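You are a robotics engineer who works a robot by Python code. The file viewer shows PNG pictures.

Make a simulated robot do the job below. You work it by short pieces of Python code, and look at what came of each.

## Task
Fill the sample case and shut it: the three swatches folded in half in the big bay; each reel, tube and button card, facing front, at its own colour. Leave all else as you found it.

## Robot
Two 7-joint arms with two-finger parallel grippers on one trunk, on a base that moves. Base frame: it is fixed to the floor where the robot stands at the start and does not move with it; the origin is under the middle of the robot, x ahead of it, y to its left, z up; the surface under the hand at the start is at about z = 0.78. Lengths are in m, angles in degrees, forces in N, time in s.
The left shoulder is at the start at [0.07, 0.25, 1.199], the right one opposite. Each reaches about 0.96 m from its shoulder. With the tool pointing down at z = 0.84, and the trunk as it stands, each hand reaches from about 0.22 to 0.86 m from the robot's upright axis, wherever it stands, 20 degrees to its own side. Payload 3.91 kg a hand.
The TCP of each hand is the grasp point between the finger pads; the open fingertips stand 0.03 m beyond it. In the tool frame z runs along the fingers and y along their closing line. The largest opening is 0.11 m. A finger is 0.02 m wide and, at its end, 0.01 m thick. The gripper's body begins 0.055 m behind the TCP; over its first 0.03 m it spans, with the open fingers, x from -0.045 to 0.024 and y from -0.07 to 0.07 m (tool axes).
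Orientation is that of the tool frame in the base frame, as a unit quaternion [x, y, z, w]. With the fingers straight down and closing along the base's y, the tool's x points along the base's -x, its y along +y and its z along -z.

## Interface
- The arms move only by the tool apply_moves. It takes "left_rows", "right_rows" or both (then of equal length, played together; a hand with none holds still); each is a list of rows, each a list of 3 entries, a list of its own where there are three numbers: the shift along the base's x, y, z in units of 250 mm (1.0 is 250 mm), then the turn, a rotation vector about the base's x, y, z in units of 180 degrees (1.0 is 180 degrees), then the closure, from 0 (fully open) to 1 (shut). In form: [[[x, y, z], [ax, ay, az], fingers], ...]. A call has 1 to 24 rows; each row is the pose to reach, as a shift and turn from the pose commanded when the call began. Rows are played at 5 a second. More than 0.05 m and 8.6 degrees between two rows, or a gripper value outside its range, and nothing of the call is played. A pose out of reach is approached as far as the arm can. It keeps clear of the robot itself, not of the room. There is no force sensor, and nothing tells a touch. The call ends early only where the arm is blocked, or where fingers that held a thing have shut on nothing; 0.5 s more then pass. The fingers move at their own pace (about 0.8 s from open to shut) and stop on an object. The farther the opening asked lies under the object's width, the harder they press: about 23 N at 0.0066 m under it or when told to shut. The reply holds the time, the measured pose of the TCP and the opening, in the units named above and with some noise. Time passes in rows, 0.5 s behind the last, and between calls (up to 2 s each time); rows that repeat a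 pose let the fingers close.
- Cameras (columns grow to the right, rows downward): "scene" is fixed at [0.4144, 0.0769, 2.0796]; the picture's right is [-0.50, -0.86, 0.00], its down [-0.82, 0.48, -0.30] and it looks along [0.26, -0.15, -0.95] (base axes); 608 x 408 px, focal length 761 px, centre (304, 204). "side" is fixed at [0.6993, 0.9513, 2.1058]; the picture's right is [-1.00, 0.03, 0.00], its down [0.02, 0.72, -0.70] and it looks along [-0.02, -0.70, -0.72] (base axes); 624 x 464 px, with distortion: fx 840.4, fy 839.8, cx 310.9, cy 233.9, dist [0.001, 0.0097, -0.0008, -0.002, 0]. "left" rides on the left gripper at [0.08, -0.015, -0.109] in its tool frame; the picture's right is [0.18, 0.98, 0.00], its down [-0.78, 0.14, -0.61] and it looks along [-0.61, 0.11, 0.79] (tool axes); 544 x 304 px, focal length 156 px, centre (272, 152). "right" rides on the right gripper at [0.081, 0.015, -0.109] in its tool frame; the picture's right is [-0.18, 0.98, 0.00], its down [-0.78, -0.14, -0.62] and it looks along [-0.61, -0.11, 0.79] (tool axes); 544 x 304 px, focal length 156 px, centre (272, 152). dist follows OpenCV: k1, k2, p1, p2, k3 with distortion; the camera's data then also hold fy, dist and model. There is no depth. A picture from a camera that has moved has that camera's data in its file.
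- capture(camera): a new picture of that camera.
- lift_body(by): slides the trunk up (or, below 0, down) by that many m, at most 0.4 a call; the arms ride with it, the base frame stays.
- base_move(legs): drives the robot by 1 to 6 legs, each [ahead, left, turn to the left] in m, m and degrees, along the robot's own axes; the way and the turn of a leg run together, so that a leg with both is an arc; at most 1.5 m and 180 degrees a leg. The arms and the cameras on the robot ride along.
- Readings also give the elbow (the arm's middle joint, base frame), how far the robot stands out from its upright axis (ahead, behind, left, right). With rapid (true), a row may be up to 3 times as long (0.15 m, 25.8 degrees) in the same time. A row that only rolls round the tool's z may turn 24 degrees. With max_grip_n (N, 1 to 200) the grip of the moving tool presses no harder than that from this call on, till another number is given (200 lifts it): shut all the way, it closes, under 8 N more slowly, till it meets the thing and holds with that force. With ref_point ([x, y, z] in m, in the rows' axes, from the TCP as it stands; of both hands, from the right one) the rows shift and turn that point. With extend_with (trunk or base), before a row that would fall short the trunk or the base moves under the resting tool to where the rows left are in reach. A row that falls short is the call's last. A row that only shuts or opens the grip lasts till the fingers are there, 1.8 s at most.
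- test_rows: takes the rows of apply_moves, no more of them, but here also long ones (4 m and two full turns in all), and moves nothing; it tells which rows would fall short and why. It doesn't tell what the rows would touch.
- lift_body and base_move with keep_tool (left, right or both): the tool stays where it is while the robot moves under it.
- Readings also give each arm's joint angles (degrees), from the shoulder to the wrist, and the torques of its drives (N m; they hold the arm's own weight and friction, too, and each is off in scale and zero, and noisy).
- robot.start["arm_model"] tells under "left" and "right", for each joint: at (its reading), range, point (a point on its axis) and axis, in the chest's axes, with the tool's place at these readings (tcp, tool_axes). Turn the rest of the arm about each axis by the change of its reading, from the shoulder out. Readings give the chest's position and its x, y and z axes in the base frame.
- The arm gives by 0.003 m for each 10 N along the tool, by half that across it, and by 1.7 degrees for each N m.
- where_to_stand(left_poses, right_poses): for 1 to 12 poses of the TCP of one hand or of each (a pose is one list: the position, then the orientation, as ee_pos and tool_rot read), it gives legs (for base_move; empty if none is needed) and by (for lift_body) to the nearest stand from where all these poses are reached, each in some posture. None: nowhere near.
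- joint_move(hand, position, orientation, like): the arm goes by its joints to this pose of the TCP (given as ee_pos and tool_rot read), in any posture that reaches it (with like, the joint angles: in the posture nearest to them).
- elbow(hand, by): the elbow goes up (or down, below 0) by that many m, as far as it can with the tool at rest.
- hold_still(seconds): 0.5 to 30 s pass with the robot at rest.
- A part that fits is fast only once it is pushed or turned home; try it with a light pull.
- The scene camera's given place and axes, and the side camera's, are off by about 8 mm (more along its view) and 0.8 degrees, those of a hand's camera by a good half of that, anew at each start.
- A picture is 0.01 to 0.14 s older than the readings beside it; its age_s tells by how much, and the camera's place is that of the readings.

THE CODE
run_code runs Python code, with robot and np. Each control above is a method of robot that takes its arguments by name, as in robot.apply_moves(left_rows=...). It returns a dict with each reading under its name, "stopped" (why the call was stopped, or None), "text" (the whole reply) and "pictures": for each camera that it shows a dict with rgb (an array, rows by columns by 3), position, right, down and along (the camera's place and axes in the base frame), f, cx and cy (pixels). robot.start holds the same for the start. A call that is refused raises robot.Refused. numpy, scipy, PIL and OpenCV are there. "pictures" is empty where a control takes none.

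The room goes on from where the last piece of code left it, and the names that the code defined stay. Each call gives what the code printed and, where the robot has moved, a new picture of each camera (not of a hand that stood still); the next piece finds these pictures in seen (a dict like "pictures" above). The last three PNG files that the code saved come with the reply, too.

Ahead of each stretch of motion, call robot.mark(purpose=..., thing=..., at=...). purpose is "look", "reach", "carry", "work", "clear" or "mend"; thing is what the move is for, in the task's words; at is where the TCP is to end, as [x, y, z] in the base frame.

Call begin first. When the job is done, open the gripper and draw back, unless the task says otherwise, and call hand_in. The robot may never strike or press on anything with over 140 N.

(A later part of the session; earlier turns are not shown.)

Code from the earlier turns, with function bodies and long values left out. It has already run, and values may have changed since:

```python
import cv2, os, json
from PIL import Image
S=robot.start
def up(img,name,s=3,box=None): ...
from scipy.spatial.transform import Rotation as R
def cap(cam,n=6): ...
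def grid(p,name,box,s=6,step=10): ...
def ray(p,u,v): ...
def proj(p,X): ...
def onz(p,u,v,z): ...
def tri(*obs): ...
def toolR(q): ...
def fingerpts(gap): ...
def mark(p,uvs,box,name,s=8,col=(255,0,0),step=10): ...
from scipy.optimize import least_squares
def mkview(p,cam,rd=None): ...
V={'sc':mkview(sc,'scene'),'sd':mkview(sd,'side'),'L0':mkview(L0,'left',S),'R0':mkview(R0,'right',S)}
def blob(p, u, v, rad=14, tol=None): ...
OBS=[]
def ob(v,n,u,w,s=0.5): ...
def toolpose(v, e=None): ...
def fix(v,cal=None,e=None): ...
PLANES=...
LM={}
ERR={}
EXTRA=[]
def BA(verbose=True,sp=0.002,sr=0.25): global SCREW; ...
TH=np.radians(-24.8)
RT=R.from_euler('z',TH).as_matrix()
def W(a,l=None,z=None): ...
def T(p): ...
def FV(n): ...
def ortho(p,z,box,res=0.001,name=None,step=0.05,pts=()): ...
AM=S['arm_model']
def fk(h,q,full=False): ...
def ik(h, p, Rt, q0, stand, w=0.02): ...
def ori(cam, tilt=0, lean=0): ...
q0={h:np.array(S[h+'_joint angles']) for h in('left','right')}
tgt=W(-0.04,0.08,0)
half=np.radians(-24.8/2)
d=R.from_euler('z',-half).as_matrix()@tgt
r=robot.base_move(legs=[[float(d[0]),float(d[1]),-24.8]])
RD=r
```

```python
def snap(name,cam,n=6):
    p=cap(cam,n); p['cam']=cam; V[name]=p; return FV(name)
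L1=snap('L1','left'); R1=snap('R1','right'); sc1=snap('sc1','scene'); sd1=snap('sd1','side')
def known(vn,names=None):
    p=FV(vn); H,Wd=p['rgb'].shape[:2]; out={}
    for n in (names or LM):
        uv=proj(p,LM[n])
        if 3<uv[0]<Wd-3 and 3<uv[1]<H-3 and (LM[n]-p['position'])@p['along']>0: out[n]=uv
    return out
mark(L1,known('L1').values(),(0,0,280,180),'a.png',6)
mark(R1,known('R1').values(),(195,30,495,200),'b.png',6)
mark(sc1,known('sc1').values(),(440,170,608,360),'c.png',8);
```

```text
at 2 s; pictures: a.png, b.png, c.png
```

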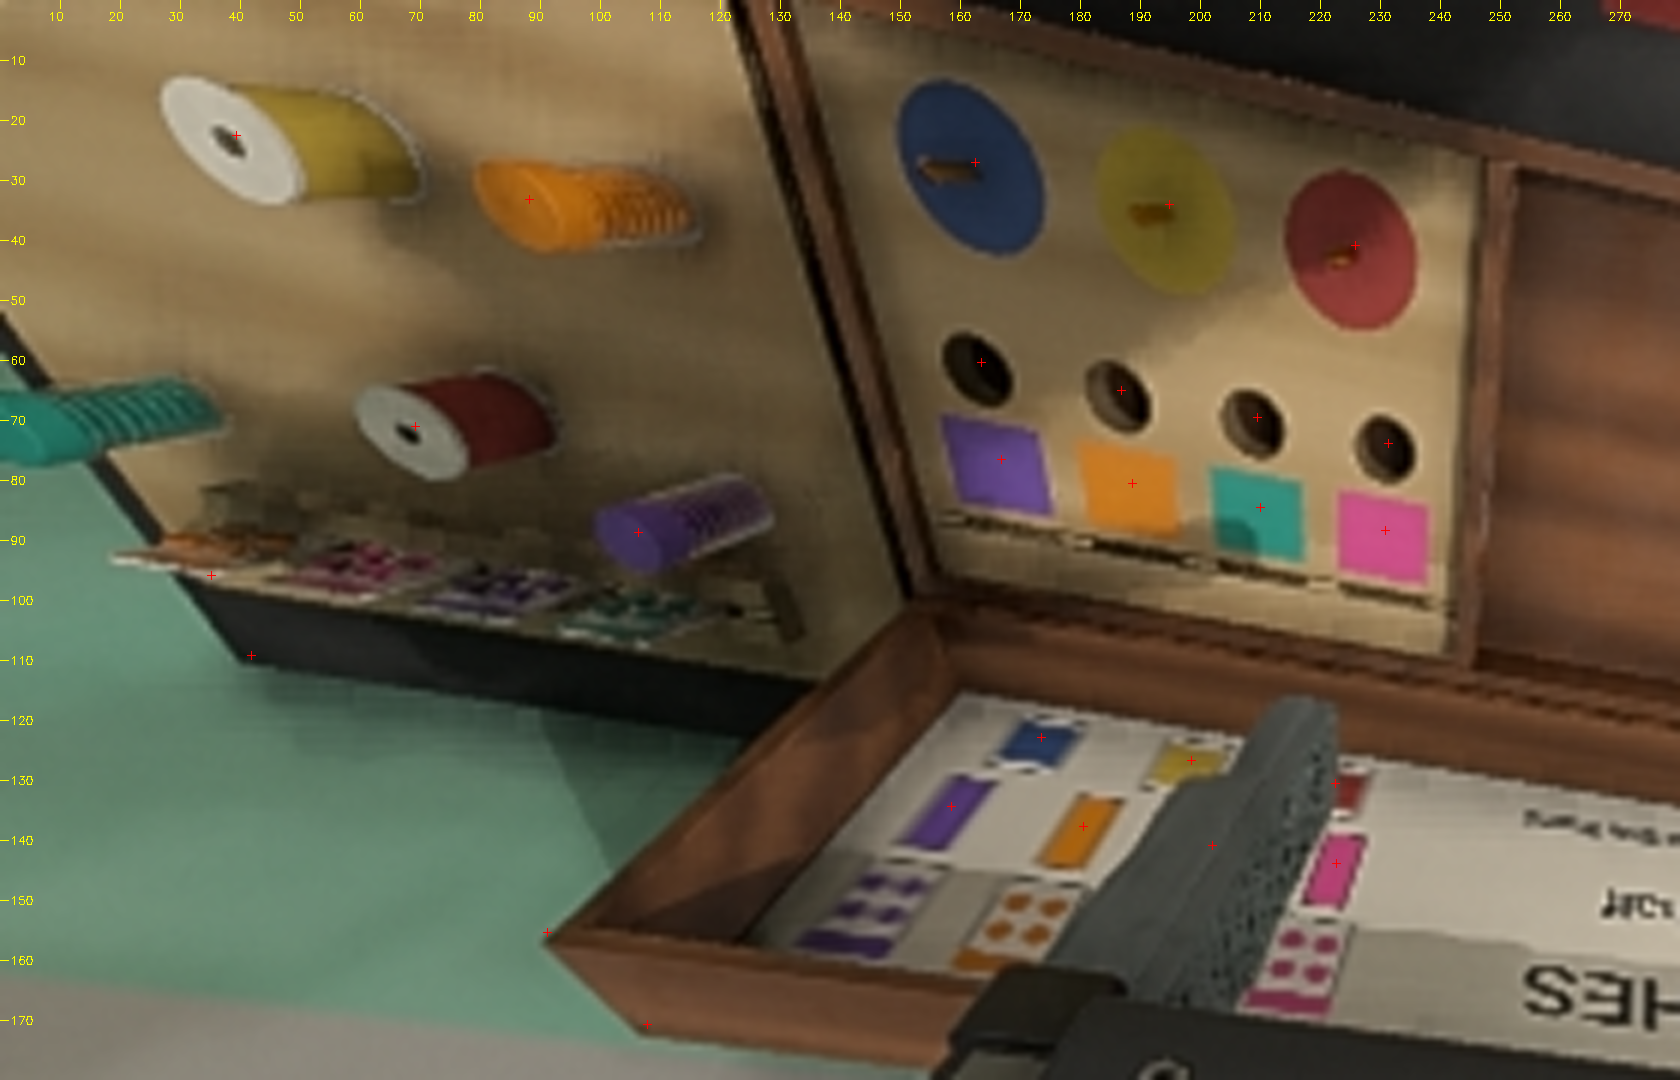

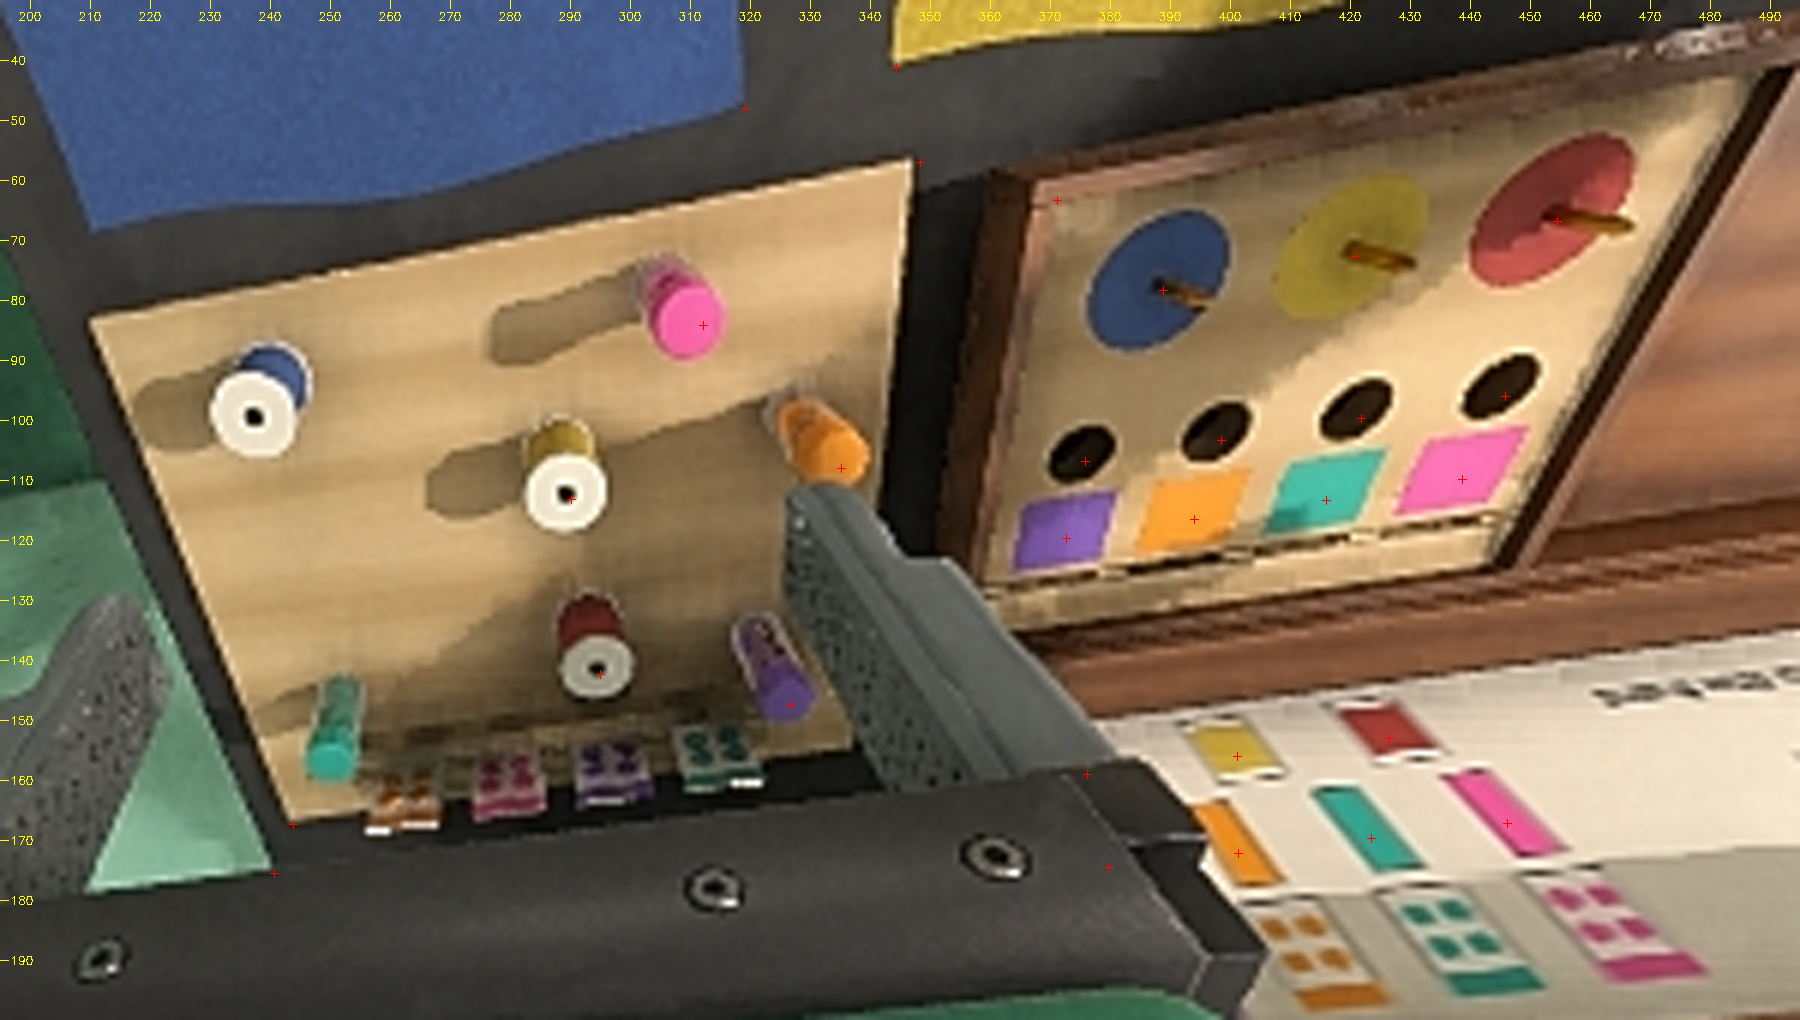

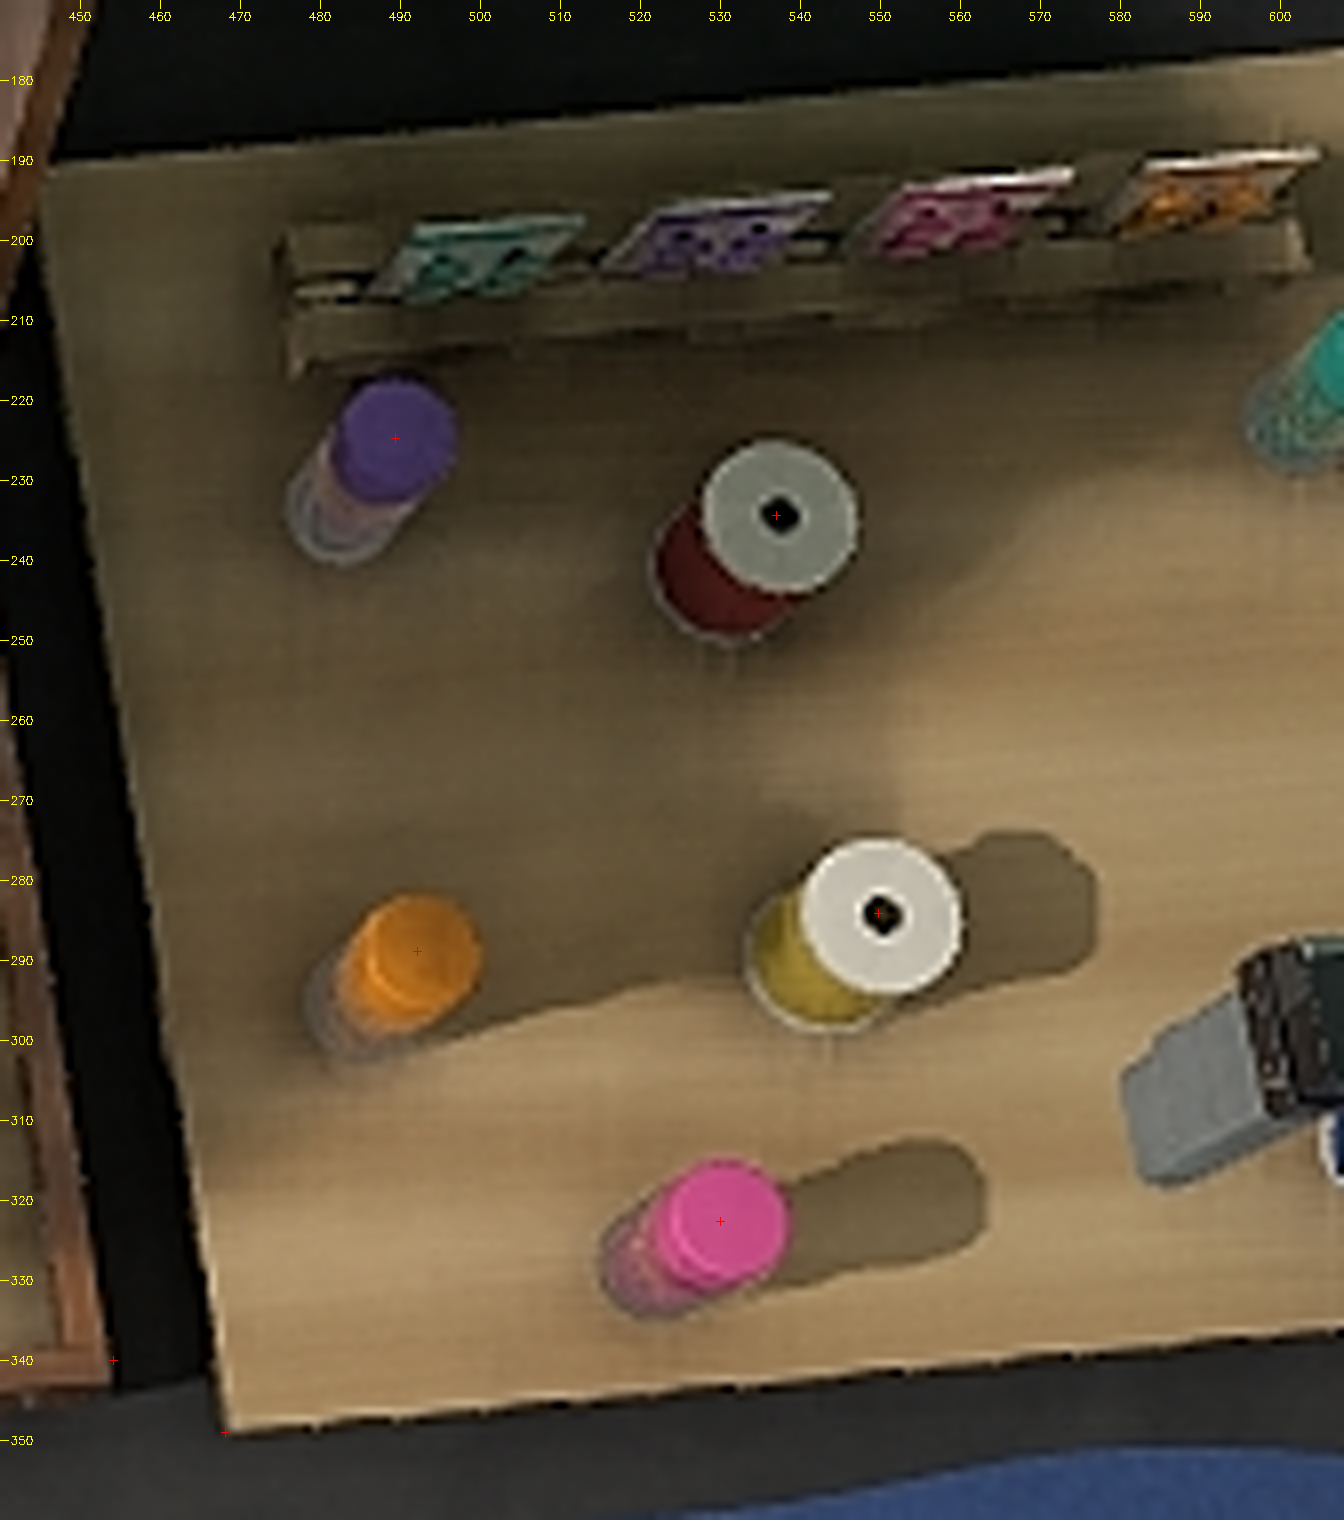

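```python
def oblob(vn,n,rad,z=None,dark=False,p=None,c0=None):
    # centre of a flat patch, found in a top-down view and sent back to a pixel
    p=FV(vn) if p is None else p; c=T(LM[n]) if c0 is None else np.array(c0); res=0.00025
    box=(c[0]-rad,c[0]+rad,c[1]-rad,c[1]+rad); im=ortho(p,c[2],box,res,step=0).astype(float); N=im.shape[0]
    yy,xx=np.mgrid[:N,:N]; rr=np.hypot(yy-N/2,xx-N/2)/(N/2)
    f=np.log(im.sum(2,keepdims=True)+60) if dark else im/(im.sum(2,keepdims=True)+20)
    ci=np.median(f[(rr<0.45)&(rr>0.2)],0); co=np.median(f[(rr>0.93)&(rr<1.0)],0)
    t=((f-co)@(ci-co))/((ci-co)@(ci-co))
    k,lab=cv2.connectedComponents((t>0.5).astype(np.uint8)); L_=np.bincount(lab[(rr<0.45)&(lab>0)]).argmax()
    cnt=max(cv2.findContours((lab==L_).astype(np.uint8),cv2.RETR_EXTERNAL,cv2.CHAIN_APPROX_NONE)[0],key=len)
    M=cv2.moments(cv2.convexHull(cnt)); x,y=M['m10']/M['m00']+.5,M['m01']/M['m00']+.5
    q=np.array([box[1]-y*res,box[3]-x*res,c[2]])
    return proj(p,W(q)),q,M['m00']*res*res
def addplate(vn,names,s=0.3):
    for n in names:
        rad={'s':0.026,'h':0.017,'d':0.031}[n[0]]
        uv,q,A=oblob(vn,n,rad,dark=n[0]=='h'); print(vn,n,np.round(uv,1),np.round((q-T(LM[n]))[:2]*1000,1),'size %.1f'%(1000*(np.sqrt(A) if n[0]=='s' else 2*np.sqrt(A/np.pi))))
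        OBS[:]=[o for o in OBS if not(o[0]==vn and o[1]==n)]; ob(vn,n,uv[0],uv[1],s)
PL=PLANES['plate']
addplate('L1',PL); addplate('R1',PL); addplate('R0',[n for n in PL if n!='sqT']); addplate('sc',PL,0.2); addplate('L0',['sqP','sqT','sqO','hP','hT','hO'])
for vn,ns in {'L1':['lB','lV','lO','lP'],'R1':['lY','lR','lT','lP']}.items():
    for n in ns:
        uv=proj(FV(vn),LM[n]); b=blob(V[vn],*uv,15); print(vn,n,uv,b); ob(vn,n,b[0],b[1],0.5)
ob('L1','reelY',38.2,23.5,.4); ob('L1','reelR',68.1,72.1,.4); ob('R1','reelY',289.5,112.3,.3); ob('R1','reelR',294.7,141.4,.3)
ob('sc','reelY',550.3,284.3,.3); ob('sc','reelR',537.5,234.3,.3); ob('R1','reelB',237.4,99.4,.3); ob('sd','reelB',444.4,166.3,.3)
ob('sc','tubeV',489.9,224.3,.5); ob('R1','tubeP',310.2,83.7,.5); ob('L1','lidFR',90.7,156.7,.7); ob('L1','lidBR',107,172.3,.7)
ob('R1','cY_br',343.7,40.6); ob('R1','cB_bl',319.3,47.3); ob('R1','cB_br',210.3,68.5); ob('sd','cB_br',475,176.2); ob('R1','trayFR',210,83.3,.6); ob('sd','trayFR',464.7,167.5,.6); ob('R1','trayFL',347.3,56.3,.6)
for n,uv in {'pegB':(396.5,80.2),'pegY':(430.5,74.2),'pegR':(466.8,67.6)}.items(): ob('R1',n,*uv,.6)
for n,uv in {'pegB':(153.5,28.0),'pegY':(189,35.6),'pegR':(222.3,43.2)}.items(): ob('L1',n,*uv,.6)
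OBS[:]=[o for o in OBS if o[1] not in('caseFR',)]
PLANES['cloth'].append('cB_br')
Rz=R.from_euler('z',-25.1,degrees=True).as_matrix()
EXTRA.append(lambda lm,er: np.r_[np.concatenate([(er[b][:3]-Rz@er[a][:3])/0.001 for a,b in(('L0','L1'),('R0','R1'))]),np.concatenate([(er[b][3:]-Rz@er[a][3:])/np.radians(0.12) for a,b in(('L0','L1'),('R0','R1'))])])
BA()
for n in LM: print(n,T(LM[n]))
a=mark(sd1,[],(425,0,535,145),'a.png',8); b=mark(sc1,[],(200,165,320,335),'b.png',8)
```

```text
L1 sqP [230.5  89.8] [ 4.  -0.9] size 35.0
L1 sqT [209.7  86. ] [ 3.8 -1. ] size 33.7
L1 sqO [188.5  82.1] [ 4.1 -1.1] size 35.3
L1 sqV [166.3  77.9] [ 3.8 -2.2] size 34.9
L1 hP [231.3  75.1] [ 3.  -0.1] size 22.3
L1 hT [209.6  70.9] [3.  0.2] size 21.5
L1 hO [187.7  66.3] [2.6 1.5] size 19.5
L1 hV [163.   61.9] [ 3.5 -1.8] size 23.9
L1 dR [225.3  42.4] [ 3.1 -1.2] size 46.7
L1 dY [194.5  35.8] [ 3.4 -1. ] size 47.2
L1 dB [162.1  28.6] [ 2.8 -1.4] size 46.3
R1 sqP [438.1 108.7] [-3.6 -2.9] size 34.8
R1 sqT [415.5 112.1] [-3.4 -2.2] size 33.4
R1 sqO [393.6 115.5] [-2.9 -1.7] size 35.3
R1 sqV [372.2 118.7] [-2.9 -1.7] size 34.2
R1 hP [445.1  94.6] [-3.8 -3.4] size 23.9
R1 hT [421.   98.5] [-3.5 -3.2] size 23.7
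R1 hO [397.7 102.1] [-3.4 -3. ] size 24.2
R1 hV [375.2 105.8] [-2.8 -2.1] size 24.0
R1 dR [453.9  65.8] [-2.6 -2.2] size 48.3
R1 dY [420.   71.8] [-2.2 -2.5] size 48.3
R1 dB [387.9  77.3] [-2.6 -2.5] size 45.7
R0 sqP [351.9 114.2] [0.2 0.4] size 34.9
R0 sqO [314.2 103.9] [0.3 0.3] size 35.4
R0 sqV [294.3  98.5] [0.3 0.5] size 34.8
R0 hP [360.  100.9] [-0.6 -0.2] size 24.4
R0 hT [340.7  95.4] [-0.3 -0.2] size 23.9
R0 hO [320.6  89.6] [ 0.1 -0.1] size 24.0
R0 hV [299.6  83.5] [0.2 0.1] size 23.9
R0 dR [372.2  71.4] [ 0.1 -0.1] size 47.0
R0 dY [345.4  62.8] [0.6 0.2] size 47.5
R0 dB [316.9  53.2] [0.2 0.1] size 46.4
sc sqP [324.  269.4] [0.3 0.1] size 35.8
sc sqT [354.6 266.6] [0.2 0.2] size 35.0
sc sqO [385.2 263.7] [0.4 0.1] size 36.1
sc sqV [415.7 261. ] [ 0.1 -0.1] size 35.3
sc hP [326.  289.9] [-0.3  0. ] size 24.7
sc hT [356.6 287.3] [-0.7  0.2] size 24.1
sc hO [387.7 284.2] [-0.1 -0.3] size 24.7
sc hV [418.4 281.2] [ 0.1 -0.1] size 24.5
sc dR [337.8 327. ] [-0.  -0.1] size 47.5
sc dY [377.  323.2] [0.4 0.1] size 48.0
sc dB [416.1 319.8] [-0.2  0. ] size 46.9
L0 sqP [139.8  63.2] [0.6 0.1] size 35.2
L0 sqT [113.7  47.8] [0.5 0.3] size 34.1
L0 sqO [84.8 30.6] [0.4 0.4] size 35.0
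L0 hP [141.5  46.4] [-3.4 -2. ] size 29.9
L0 hT [115.3  31.4] [-0.5  0.4] size 25.3
L0 hO [84.4 12.3] [-0.2  0. ] size 24.8
L1 lB [173.5582 122.7697] (np.float64(173.10550862372403), np.float64(123.98618444209785), np.float64(52.611111111111114))
L1 lV [158.5701 134.2881] (np.float64(158.13648582600194), np.float64(135.67528103616814), np.float64(75.77777777777779))
L1 lO [180.54   137.5953] (np.float64(180.11176288019863), np.float64(139.0050589695841), np.float64(74.58333333333333))
L1 lP [222.7444 143.8886] (np.float64(222.42604835663013), np.float64(145.10650421861226), np.float64(73.52777777777779))
R1 lY [401.1412 156.0541] (np.float64(400.3812733305682), np.float64(154.78110742430528), np.float64(66.97222222222221))
R1 lR [426.5631 152.9533] (np.float64(425.94878048780487), np.float64(151.60779132791328), np.float64(68.33333333333333))
R1 lT [423.5388 169.7177] (np.float64(422.67844311377246), np.float64(168.2064371257485), np.float64(92.77777777777777))
R1 lP [446.232  167.2179] (np.float64(445.3620990237099), np.float64(165.68379532775452), np.float64(106.22222222222223))
sc rms 0.14 []
R0 rms 0.13 []
L0 rms 0.37 [('hP', [0.5, 1.8])]
sd rms 0.26 []
L1 rms 0.21 [('hO', [-1.1, 0.0])]
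R1 rms 0.12 []
scene [  0.8  -7.2 -13. ] [-0.18 -1.19  0.27]
side [0.6 6.3 2.9] [ 0.1  -0.07  0.15]
left [ 4.1 -3.3 -4.6] [ 0.31  0.17 -0.17]
right [-2.1  0.6 -2.6] [ 0.35 -0.11 -0.04]
L0 [-0.8 -0.4 -1.8] [ 0.06  0.05 -0.03]
R0 [ 0.8 -0.2  2.2] [ 0.05 -0.02 -0.1 ]
L1 [-1.5  0.1 -1.9] [0.1  0.06 0.04]
R1 [ 0.9 -0.3  2. ] [ 0.03 -0.08 -0.12]
screw [ 0.0229 -0.0633  0.0454  0.025 ]
cB_bl [ 0.47   -0.1015  0.7811]
cR_bl [0.4699 0.5011 0.781 ]
cR_br [0.4671 0.25   0.781 ]
cY_bl [0.4716 0.1998 0.7811]
cY_br [ 0.4672 -0.0499  0.781 ]
caseFL [0.5051 0.5254 0.82  ]
caseFR [ 0.5073 -0.0109  0.8297]
dB [0.5493 0.0426 0.8114]
dR [0.5493 0.1728 0.8117]
dY [0.5496 0.1077 0.8115]
hO [0.6133 0.082  0.8112]
hP [0.6129 0.1855 0.8116]
hT [0.6131 0.1343 0.8111]
hV [0.6133 0.0297 0.8115]
lB [0.7542 0.0431 0.8495]
lO [0.7629 0.0816 0.8986]
lP [0.7628 0.1855 0.8987]
lR [0.7543 0.1727 0.8494]
lT [0.7628 0.1335 0.8987]
lV [0.7627 0.0297 0.8987]
lY [0.7543 0.108  0.8495]
lidBL [0.787  0.5266 1.0113]
lidBR [ 0.7871 -0.0112  1.0083]
lidFL [0.7396 0.5268 1.0165]
lidFR [ 0.7401 -0.0115  1.0163]
reelR [ 0.6697 -0.1767  0.8336]
reelY [ 0.5833 -0.1815  0.8336]
sqO [0.6485 0.0817 0.8114]
sqP [0.6483 0.1858 0.8115]
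sqT [0.6485 0.1337 0.8115]
sqV [0.6484 0.0297 0.8116]
tabBR [ 0.8259 -0.3883  0.7772]
trayBR [ 0.7754 -0.3591  0.7902]
trayFL [ 0.4968 -0.0409  0.7864]
tubeO [ 0.5817 -0.0815  0.8487]
tubeP [ 0.522  -0.1333  0.8483]
tubeV [ 0.6904 -0.0962  0.8481]
cB_br [ 0.4675 -0.3493  0.781 ]
pegB [0.5485 0.0427 0.841 ]
pegR [0.5487 0.1731 0.8395]
pegY [0.5487 0.1078 0.8394]
reelB [ 0.5321 -0.2951  0.8328]
trayFR [ 0.4969 -0.3608  0.7884]
at 2 s; pictures: a.png, b.png
```

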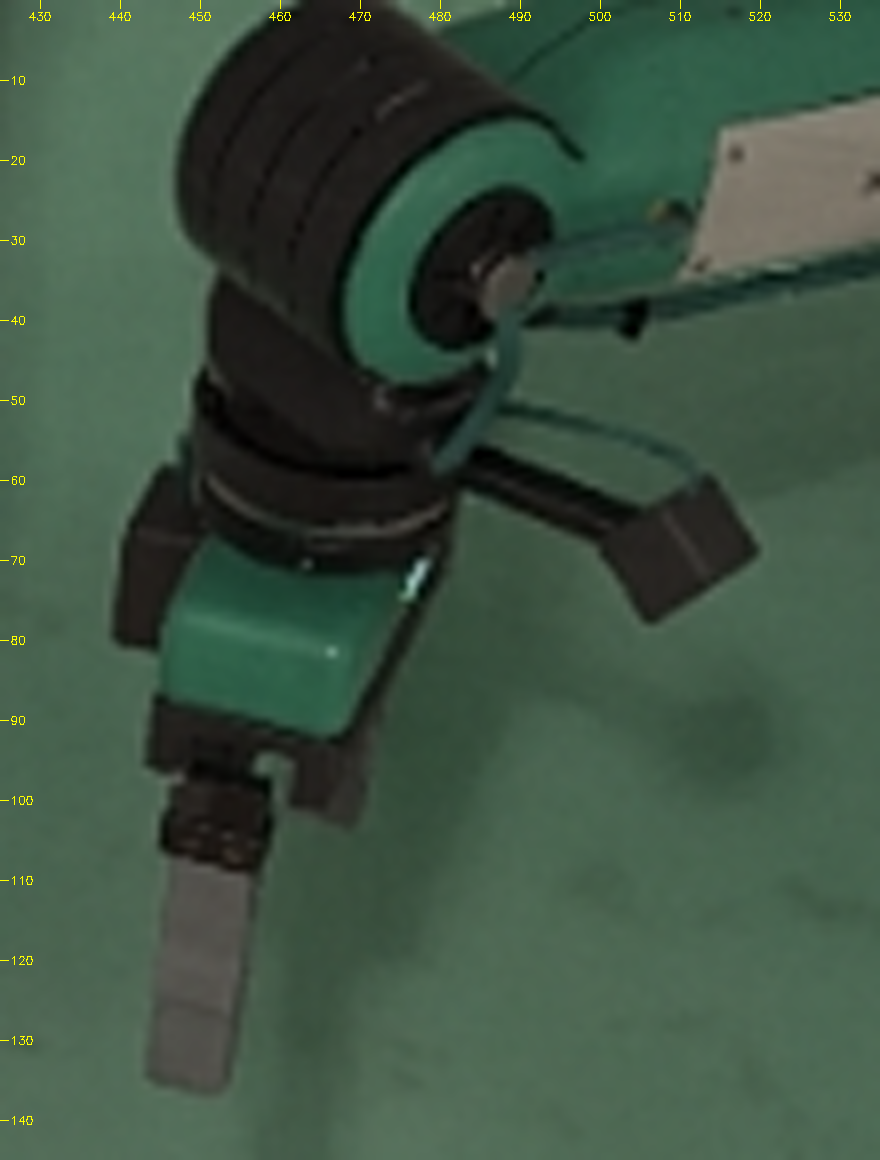

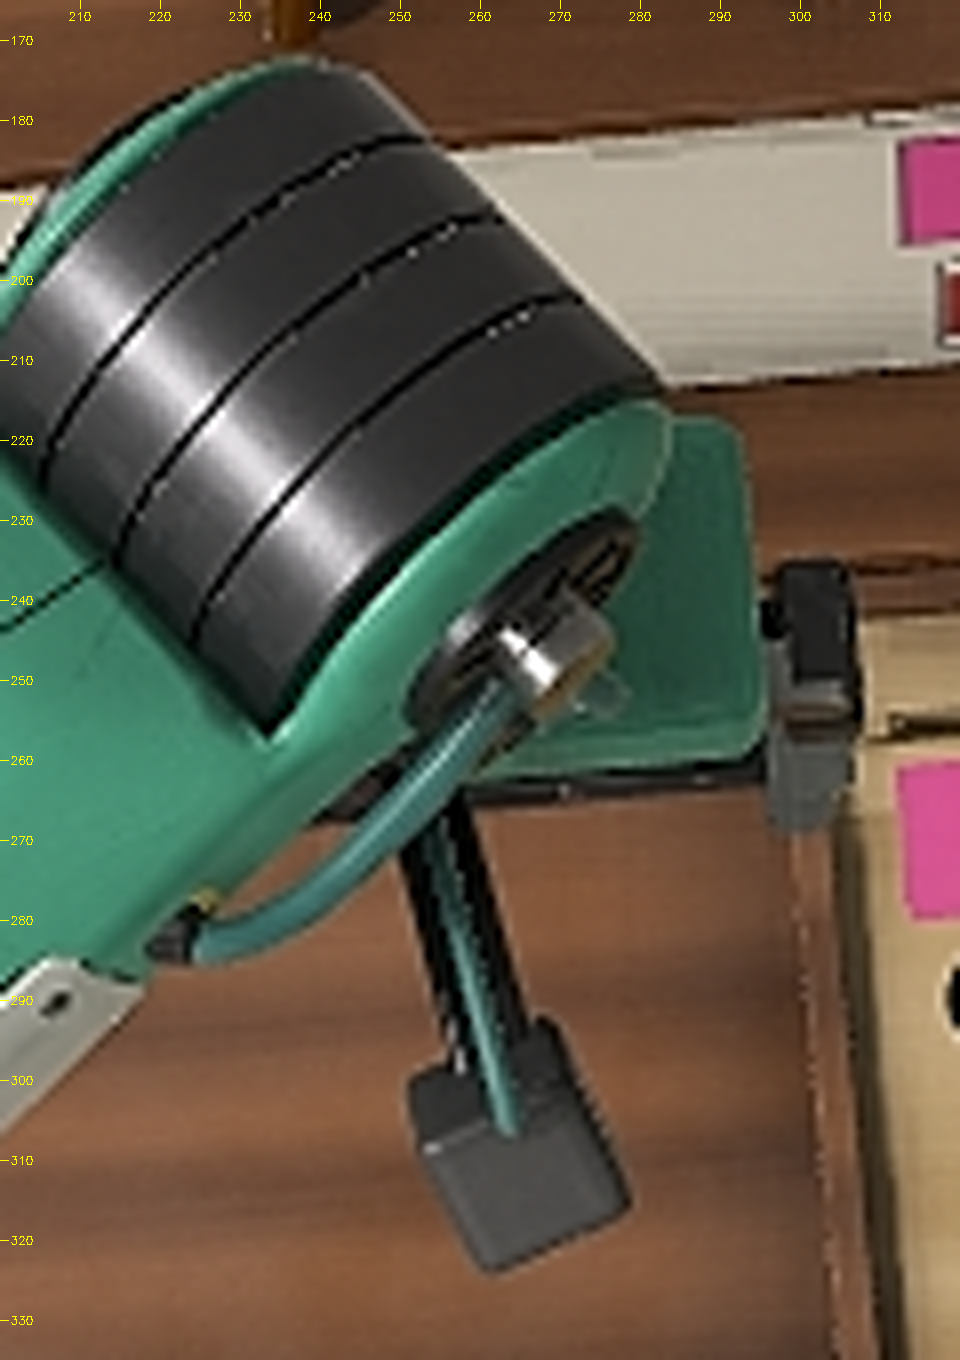

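```python
from scipy.spatial.transform import Slerp
from scipy.ndimage import gaussian_filter1d
def rdpose(rd,h): return T(rd[h+'_ee_pos']), RT.T@toolR(rd[h+'_tool_rot'])
CMD={}
for h,vn in(('left','L1'),('right','R1')):
    p1,Ra=rdpose(RD,h); p2,Rb=toolpose(V[vn]); p2=T(p2); Rb=RT.T@Rb
    CMD[h]=[(p1+p2)/2,R.from_matrix([Ra,Rb]).mean().as_matrix(),0.11]; print(h,p1,p2)
def tipTCP(tip,Rm): return np.array(tip,float)-0.03*Rm[:,2]
def plan(wps,speeds,blend=0.25,ease=True,wmax=8.0):
    """wps: {hand:[(p,R,gap),...]} in table frame; speeds: m a row for each leg. Returns absolute poses, row by row."""
    hs=list(wps); K=len(speeds); P={h:[tuple(CMD[h])]+[tuple(w) for w in wps[h]] for h in hs}
    dur=[]
    for k in range(K):
        d=0.3
        for h in hs:
            a,b=P[h][k],P[h][k+1]
            d=max(d,np.linalg.norm(np.array(b[0])-a[0])/speeds[k],np.degrees(R.from_matrix(b[1]@a[1].T).magnitude())/wmax,abs(b[2]-a[2])/0.035)
        dur.append(d)
    tk=np.r_[0,np.cumsum(dur)]; sig=(0.7 if ease else 0.01)*blend/0.25; pad=1.6*sig
    dt=0.05; tt=np.arange(-6*sig-1,tk[-1]+6*sig+1,dt); n=int(np.ceil(tk[-1]+2*pad-0.5*ease)); n=max(n,1)
    ts=np.linspace(-pad,tk[-1]+pad,n+1)[1:]; out={}
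    for h in hs:
        pos=np.stack([np.interp(tt,tk,[w[0][i] for w in P[h]]) for i in range(3)],1); g=np.interp(tt,tk,[w[2] for w in P[h]])
        qs=Slerp(tk,R.from_matrix([w[1] for w in P[h]]))(np.clip(tt,0,tk[-1])).as_quat()
        for i in range(1,len(qs)):
            if qs[i]@qs[i-1]<0: qs[i]*=-1
        pos=gaussian_filter1d(pos,sig/dt,axis=0,mode='nearest'); qs=gaussian_filter1d(qs,sig/dt,axis=0,mode='nearest')
        rows=[(np.array([np.interp(t,tt,pos[:,i]) for i in range(3)]),R.from_quat([np.interp(t,tt,qs[:,i]) for i in range(4)]).as_matrix(),float(np.interp(t,tt,g))) for t in ts]
        rows[-1]=(np.array(P[h][-1][0],float),P[h][-1][1],P[h][-1][2]); out[h]=rows
    return out
def torows(h,rows,base=None):
    p0,R0_,_=base or CMD[h]
    return [[(W(p-p0)/0.25).tolist(),(W(R.from_matrix(Rm@R0_.T).as_rotvec())/np.pi).tolist(),float(np.clip(1-g/0.11,0,1))] for p,Rm,g in rows]
def test(pl):
    n=len(next(iter(pl.values()))); idx=np.unique(np.round(np.linspace(0,n-1,min(n,24))).astype(int))
    r=robot.test_rows(**{h+'_rows':torows(h,[pl[h][i] for i in idx]) for h in pl}); print(n,'rows;',r['text'])
def show(rd,hs=('left','right')):
    for h in hs:
        p,Rm=rdpose(rd,h)
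        print(h,'at',p,'err mm',np.round((p-CMD[h][0])*1000,1),'deg',np.round(np.degrees(R.from_matrix(Rm@CMD[h][1].T).as_rotvec()),1),'gap',rd[h+'_finger_gap'],'q',rd[h+'_joint angles'],'tq',rd[h+'_joint torques'])
def play(pl,**kw):
    global RD
    n=len(next(iter(pl.values()))); k=int(np.ceil(n/24)); cuts=np.round(np.linspace(0,n,k+1)).astype(int)
    for i,j in zip(cuts[:-1],cuts[1:]):
        RD=robot.apply_moves(**{h+'_rows':torows(h,pl[h][i:j]) for h in pl},**kw)
        for h in pl: CMD[h]=list(pl[h][j-1])
        if RD['stopped']:
            print('STOPPED',RD['stopped'],RD['text']); show(RD,list(pl)); return False
    print('t',RD['time'],'rows',n,'chest z',RD['chest position'][2]); show(RD,list(pl)); return True
def mk(purpose,thing,p): robot.mark(purpose=purpose,thing=thing,at=[round(float(x),4) for x in W(p)])
LEAN=10
def oL(t=0): return ori(-90,t,-LEAN)
def oR(t=0): return ori(90,t,LEAN)
print(oL(),oR())
pl=plan({'left':[(tipTCP((0.344,0.178,0.88),oL()),oL(),0.05)],'right':[(tipTCP((0.344,-0.028,0.88),oR()),oR(),0.05)]},[0.04]); test(pl)
pl2=plan({'left':[(tipTCP((0.344,0.178,0.88),oL()),oL(),0.05),(tipTCP((0.344,0.178,0.782),oL()),oL(),0.05),(tipTCP((0.344,0.178,0.95),oL()),oL(),0.0),(tipTCP((0.66,0.476,0.93),oL(40)),oL(40),0.0),(tipTCP((0.56,0.476,0.80),oL(45)),oL(45),0.0)],
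 'right':[(tipTCP((0.344,-0.028,0.88),oR()),oR(),0.05),(tipTCP((0.344,-0.028,0.782),oR()),oR(),0.05),(tipTCP((0.344,-0.028,0.95),oR()),oR(),0),(tipTCP((0.66,0.27,0.93),oR(40)),oR(40),0),(tipTCP((0.56,0.27,0.80),oR(45)),oR(45),0)]},[0.04]*5); test(pl2)
```

```text
left [0.5974 0.29   1.1131] [0.5978 0.2893 1.1128]
right [ 0.5015 -0.2096  1.0706] [ 0.5012 -0.2099  1.071 ]
[[ 0.     -1.      0.    ]
 [-0.9848 -0.     -0.1736]
 [ 0.1736  0.     -0.9848]] [[ 0.      1.      0.    ]
 [ 0.9848 -0.      0.1736]
 [ 0.1736 -0.     -0.9848]]
14 rows; every row is in reach
35 rows; every row is in reach
at 2 s; pictures: scene, side
```

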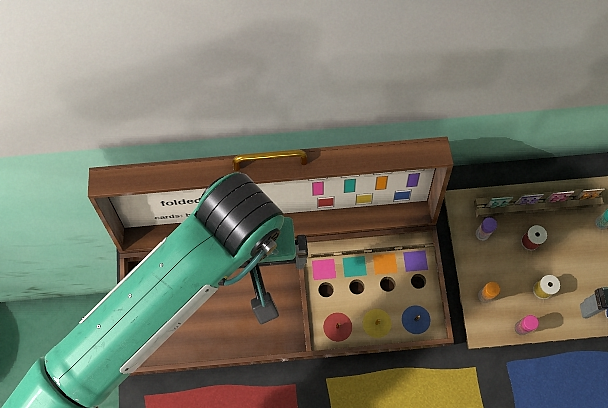

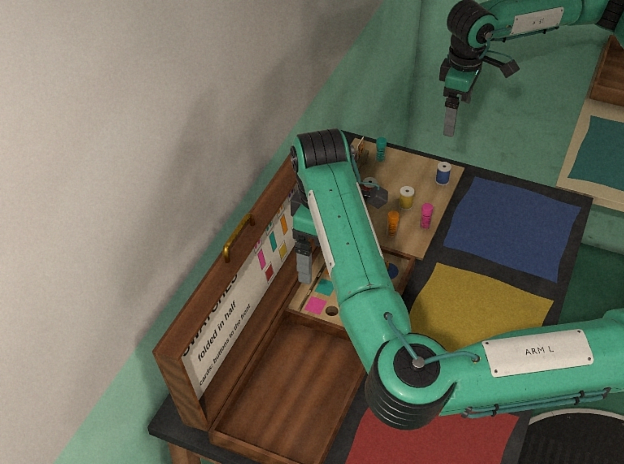

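```python
pl=plan({'left':[(tipTCP((0.344,0.178,0.85),oL()),oL(),0.05)],'right':[(tipTCP((0.344,-0.028,0.85),oR()),oR(),0.05)]},[0.04])
mk('reach','yellow swatch',pl['right'][-1][0]); play(pl)
L2=snap('L2','left'); R2=snap('R2','right')
a=mark(L2,known('L2').values(),(0,0,544,220),'a.png',3,step=20); b=mark(R2,known('R2').values(),(0,0,544,220),'a.png',3,step=20)
Image.fromarray(np.vstack([a,b])).save('a.png')
a=ortho(L2,0.781,(0.15,0.55,-0.05,0.55),0.0007); b=ortho(R2,0.781,(0.15,0.55,-0.4,0.2),0.0007)
Image.fromarray(np.hstack([a,b])).save('b.png')
```

```text
t 5.9 rows 14 chest z 1.1985
left at [0.3434 0.1839 0.8802] err mm [-0.6  0.7  0.7] deg [0.1 0.1 0.1] gap 0.0502 q [65.7, 42.7, -88.4, 131.4, -113.0, 80.7, -1.4] tq [21.3, -1.34, 9.78, 5.24, -0.03, -0.21, -0.05]
right at [ 0.3435 -0.0323  0.88  ] err mm [-0.5  0.9  0.5] deg [-0.1  0.1 -0.1] gap 0.0502 q [68.8, 44.0, -91.7, 131.7, -112.1, 78.1, -1.7] tq [22.7, 4.95, 9.81, 4.51, 0.0, -0.36, -0.01]
at 6 s; pictures: scene, right, left, side, a.png, b.png
```

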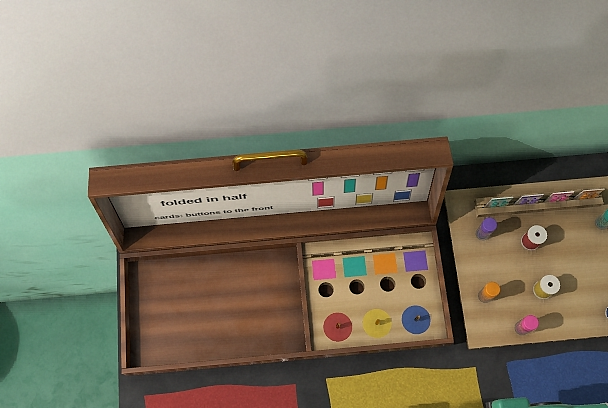

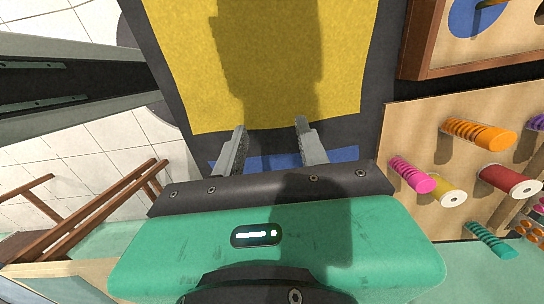

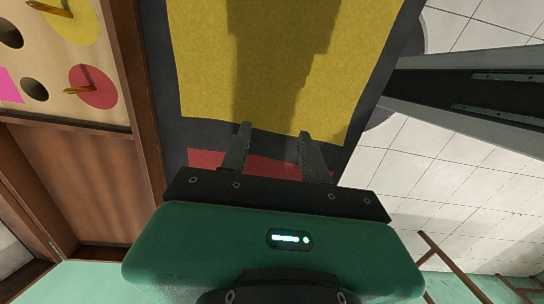

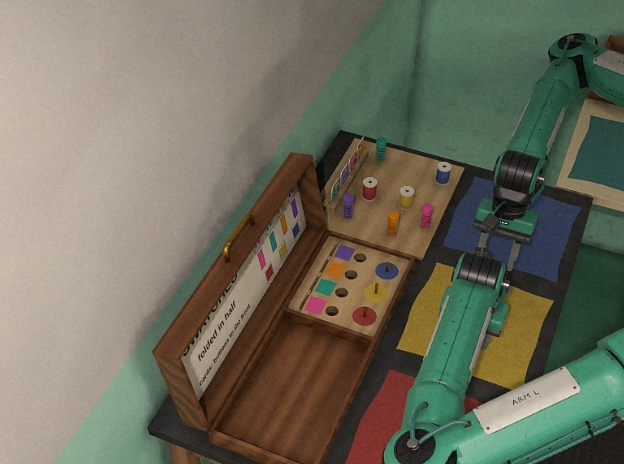

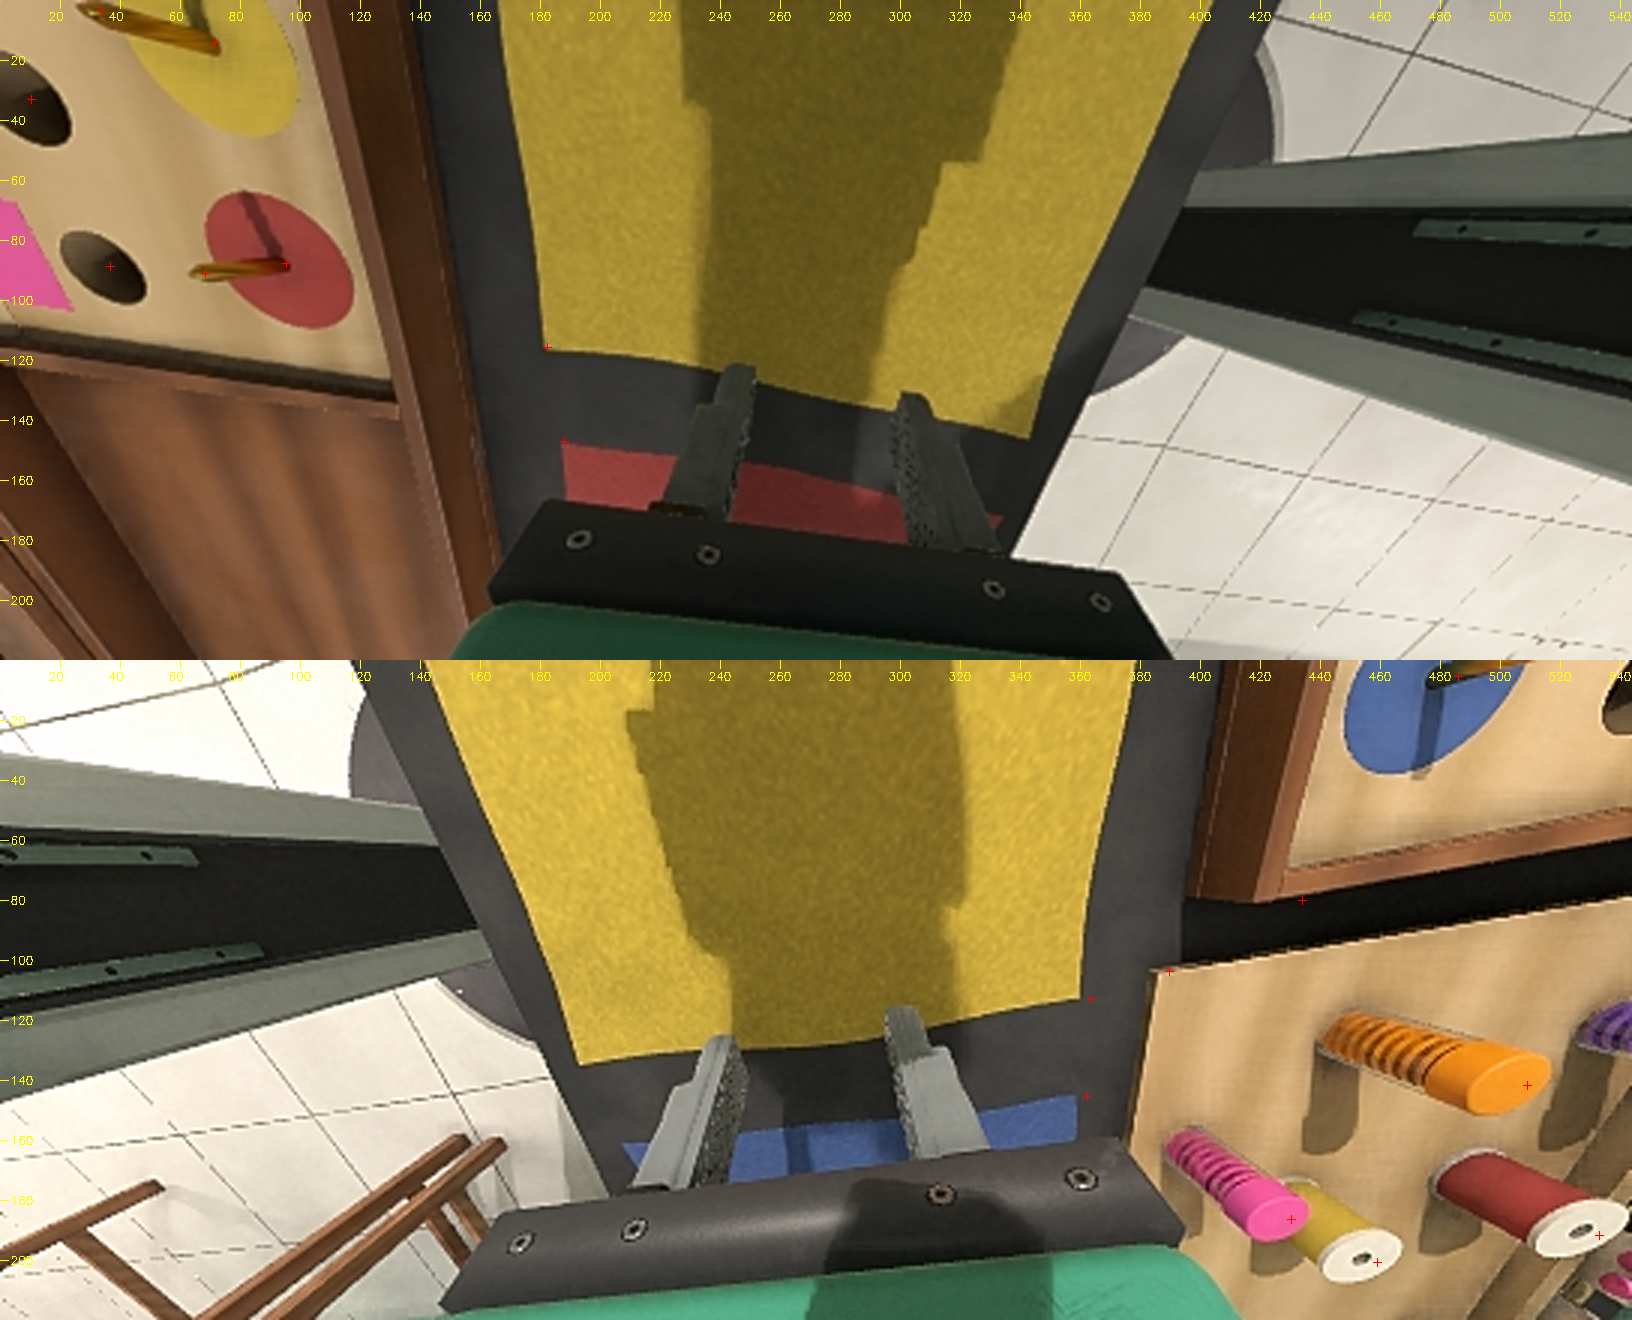

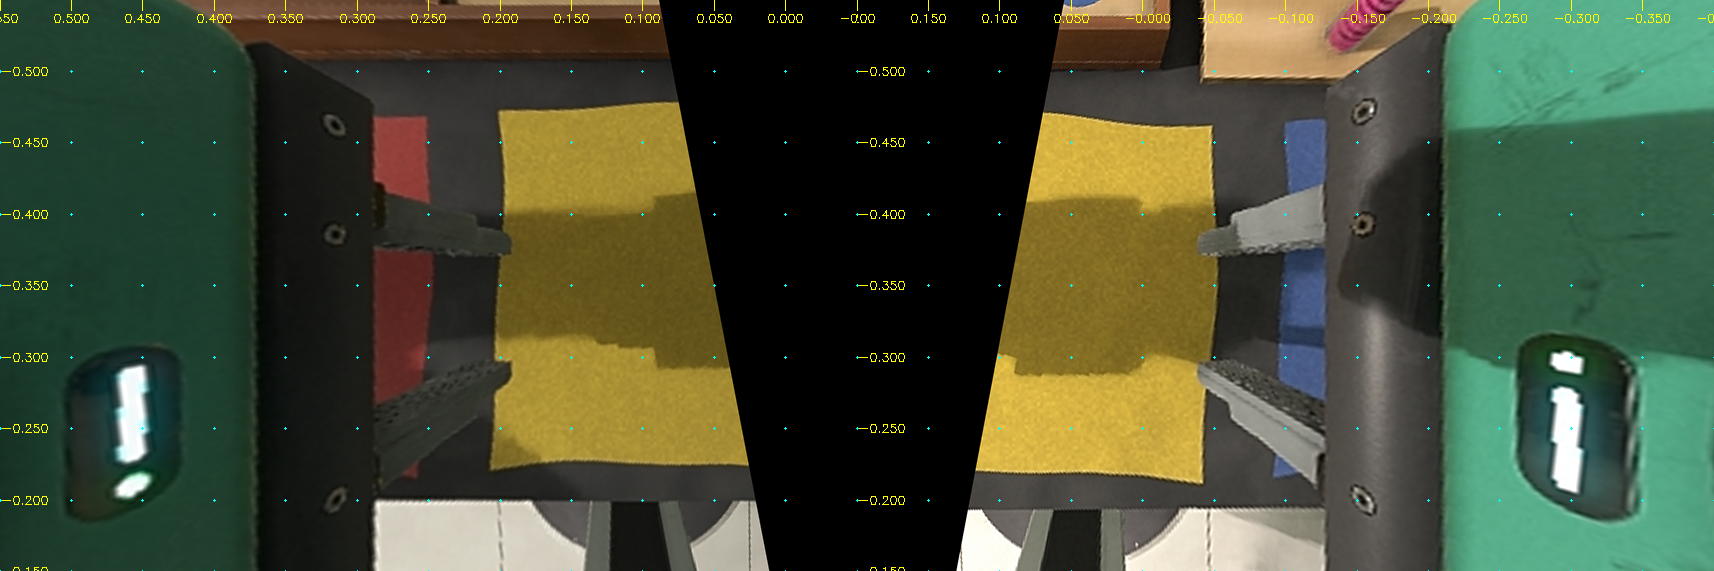

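```python
for n,uv in {'cY_bl':(181,116.3),'cY_fl':(343.7,146),'cR_br':(187.7,147.7),'cR_fr':(334.3,172)}.items(): ob('L2',n,*uv,.5)
for n,uv in {'cY_br':(360,112.3),'cY_fr':(193.3,135),'cB_bl':(358.7,145),'cB_fl':(207.3,161),'reelY':(454,199.7),'reelR':(527,190.3),'tubeO':(504,141.3),'tubeP':(426,185.7)}.items(): ob('R2',n,*uv,.6)
for n,uv in {'cY_fr':(554.3,300.8),'cB_fl':(557,283.2),'cB_fr':(581.3,207.5)}.items(): ob('sd',n,*uv,.5)
PLANES['cloth']+=['cY_fl','cY_fr','cB_fl','cB_fr','cR_fr']
OBS[:]=[o for o in OBS if not((o[0],o[1]) in(('L0','hP'),('L1','hO'),('L1','hT'),('L1','hP')))]
addplate('L2',['dR'],0.5)
sd2=snap('sd2','side'); sc2=snap('sc2','scene'); V['sd']['rgb2']=V['sd2']['rgb']
def addplate_fixed(src,dst,names,s):
    for n in names:
        rad={'s':0.026,'h':0.017,'d':0.031}[n[0]]
        uv,q,A=oblob(src,n,rad,dark=n[0]=='h'); print(src,n,np.round(uv,1),np.round((q-T(LM[n]))[:2]*1000,1),'size %.1f'%(1000*(np.sqrt(A) if n[0]=='s' else 2*np.sqrt(A/np.pi))))
        OBS[:]=[o for o in OBS if not(o[0]==dst and o[1]==n)]; ob(dst,n,uv[0],uv[1],s)
addplate_fixed('sd2','sd',['sqP','sqT','sqO','sqV','dR','dY','dB'],0.3)
BA()
for n in LM:
    if n[0]=='c' or n in('dR','reelY'): print(n,T(LM[n]))
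for n in('L2','R2'): print(n,'true-told (table frame, mm)',np.round(T(ERR[n][:3])*1000,1),np.round(np.degrees(T(ERR[n][3:])),2))
mark(FV('sd2'),known('sd2').values(),(280,180,600,420),'a.png',5);
```

```text
L2 dR [92.9 88.4] [3.  1.4] size 48.8
sd2 sqP [315.6 305.4] [ 0.3 -0.9] size 35.2
sd2 sqT [325.7 287.2] [ 0.1 -0.7] size 34.5
sd2 sqO [335.3 269.6] [ 0.1 -0.8] size 34.9
sd2 sqV [344.7 252.7] [ 0.2 -0.6] size 34.7
sd2 dR [364.5 316.2] [ 0.2 -0.8] size 47.1
sd2 dY [375.8 292.9] [ 0.2 -1. ] size 48.0
sd2 dB [386.9 271. ] [ 0.1 -0.3] size 46.0
sc rms 0.15 []
R0 rms 0.14 []
L0 rms 0.11 []
sd rms 0.23 []
L1 rms 0.08 []
R1 rms 0.13 []
L2 rms 0.15 []
R2 rms 0.16 []
scene [  1.6  -7.6 -12.9] [-0.14 -1.14  0.24]
side [0.3 6.5 4.2] [ 0.14 -0.07  0.15]
left [ 4.1 -3.5 -4.9] [ 0.25  0.25 -0.2 ]
right [-2.   0.6 -2.9] [ 0.32 -0.09 -0.05]
L0 [-1.2 -0.4 -1.6] [0.05 0.1  0.  ]
R0 [0.5 0.1 2. ] [ 0.05  0.01 -0.14]
L1 [-1.6  0.3 -1.6] [0.12 0.08 0.02]
R1 [0.5 0.1 1.8] [ 0.05 -0.04 -0.17]
L2 [-1.   0.4 -1.6] [ 0.08  0.08 -0.07]
R2 [ 2.3 -1.4  1.4] [-0.09 -0.04  0.04]
screw [ 0.0227 -0.0632  0.0456  0.0251]
cB_bl [ 0.469  -0.1012  0.7808]
cR_bl [0.4689 0.5013 0.7808]
cR_br [0.4661 0.2504 0.7807]
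cY_bl [0.4711 0.2002 0.7809]
cY_br [ 0.4663 -0.0493  0.7808]
caseFL [0.5043 0.5253 0.8202]
caseFR [ 0.5073 -0.0109  0.8297]
dR [0.5486 0.173  0.8121]
reelY [ 0.5825 -0.1814  0.8332]
cB_br [ 0.4666 -0.349   0.7808]
cB_fl [ 0.2182 -0.0922  0.7808]
cB_fr [ 0.2151 -0.3408  0.7808]
cR_fr [0.2153 0.2571 0.7808]
cY_fl [0.2191 0.2055 0.7808]
cY_fr [ 0.2136 -0.0427  0.7807]
L2 true-told (table frame, mm) [-1.1 -0.  -1.6] [ 0.04  0.11 -0.07]
R2 true-told (table frame, mm) [ 2.7 -0.2  1.4] [-0.06 -0.08  0.04]
at 6 s; pictures: a.png
```

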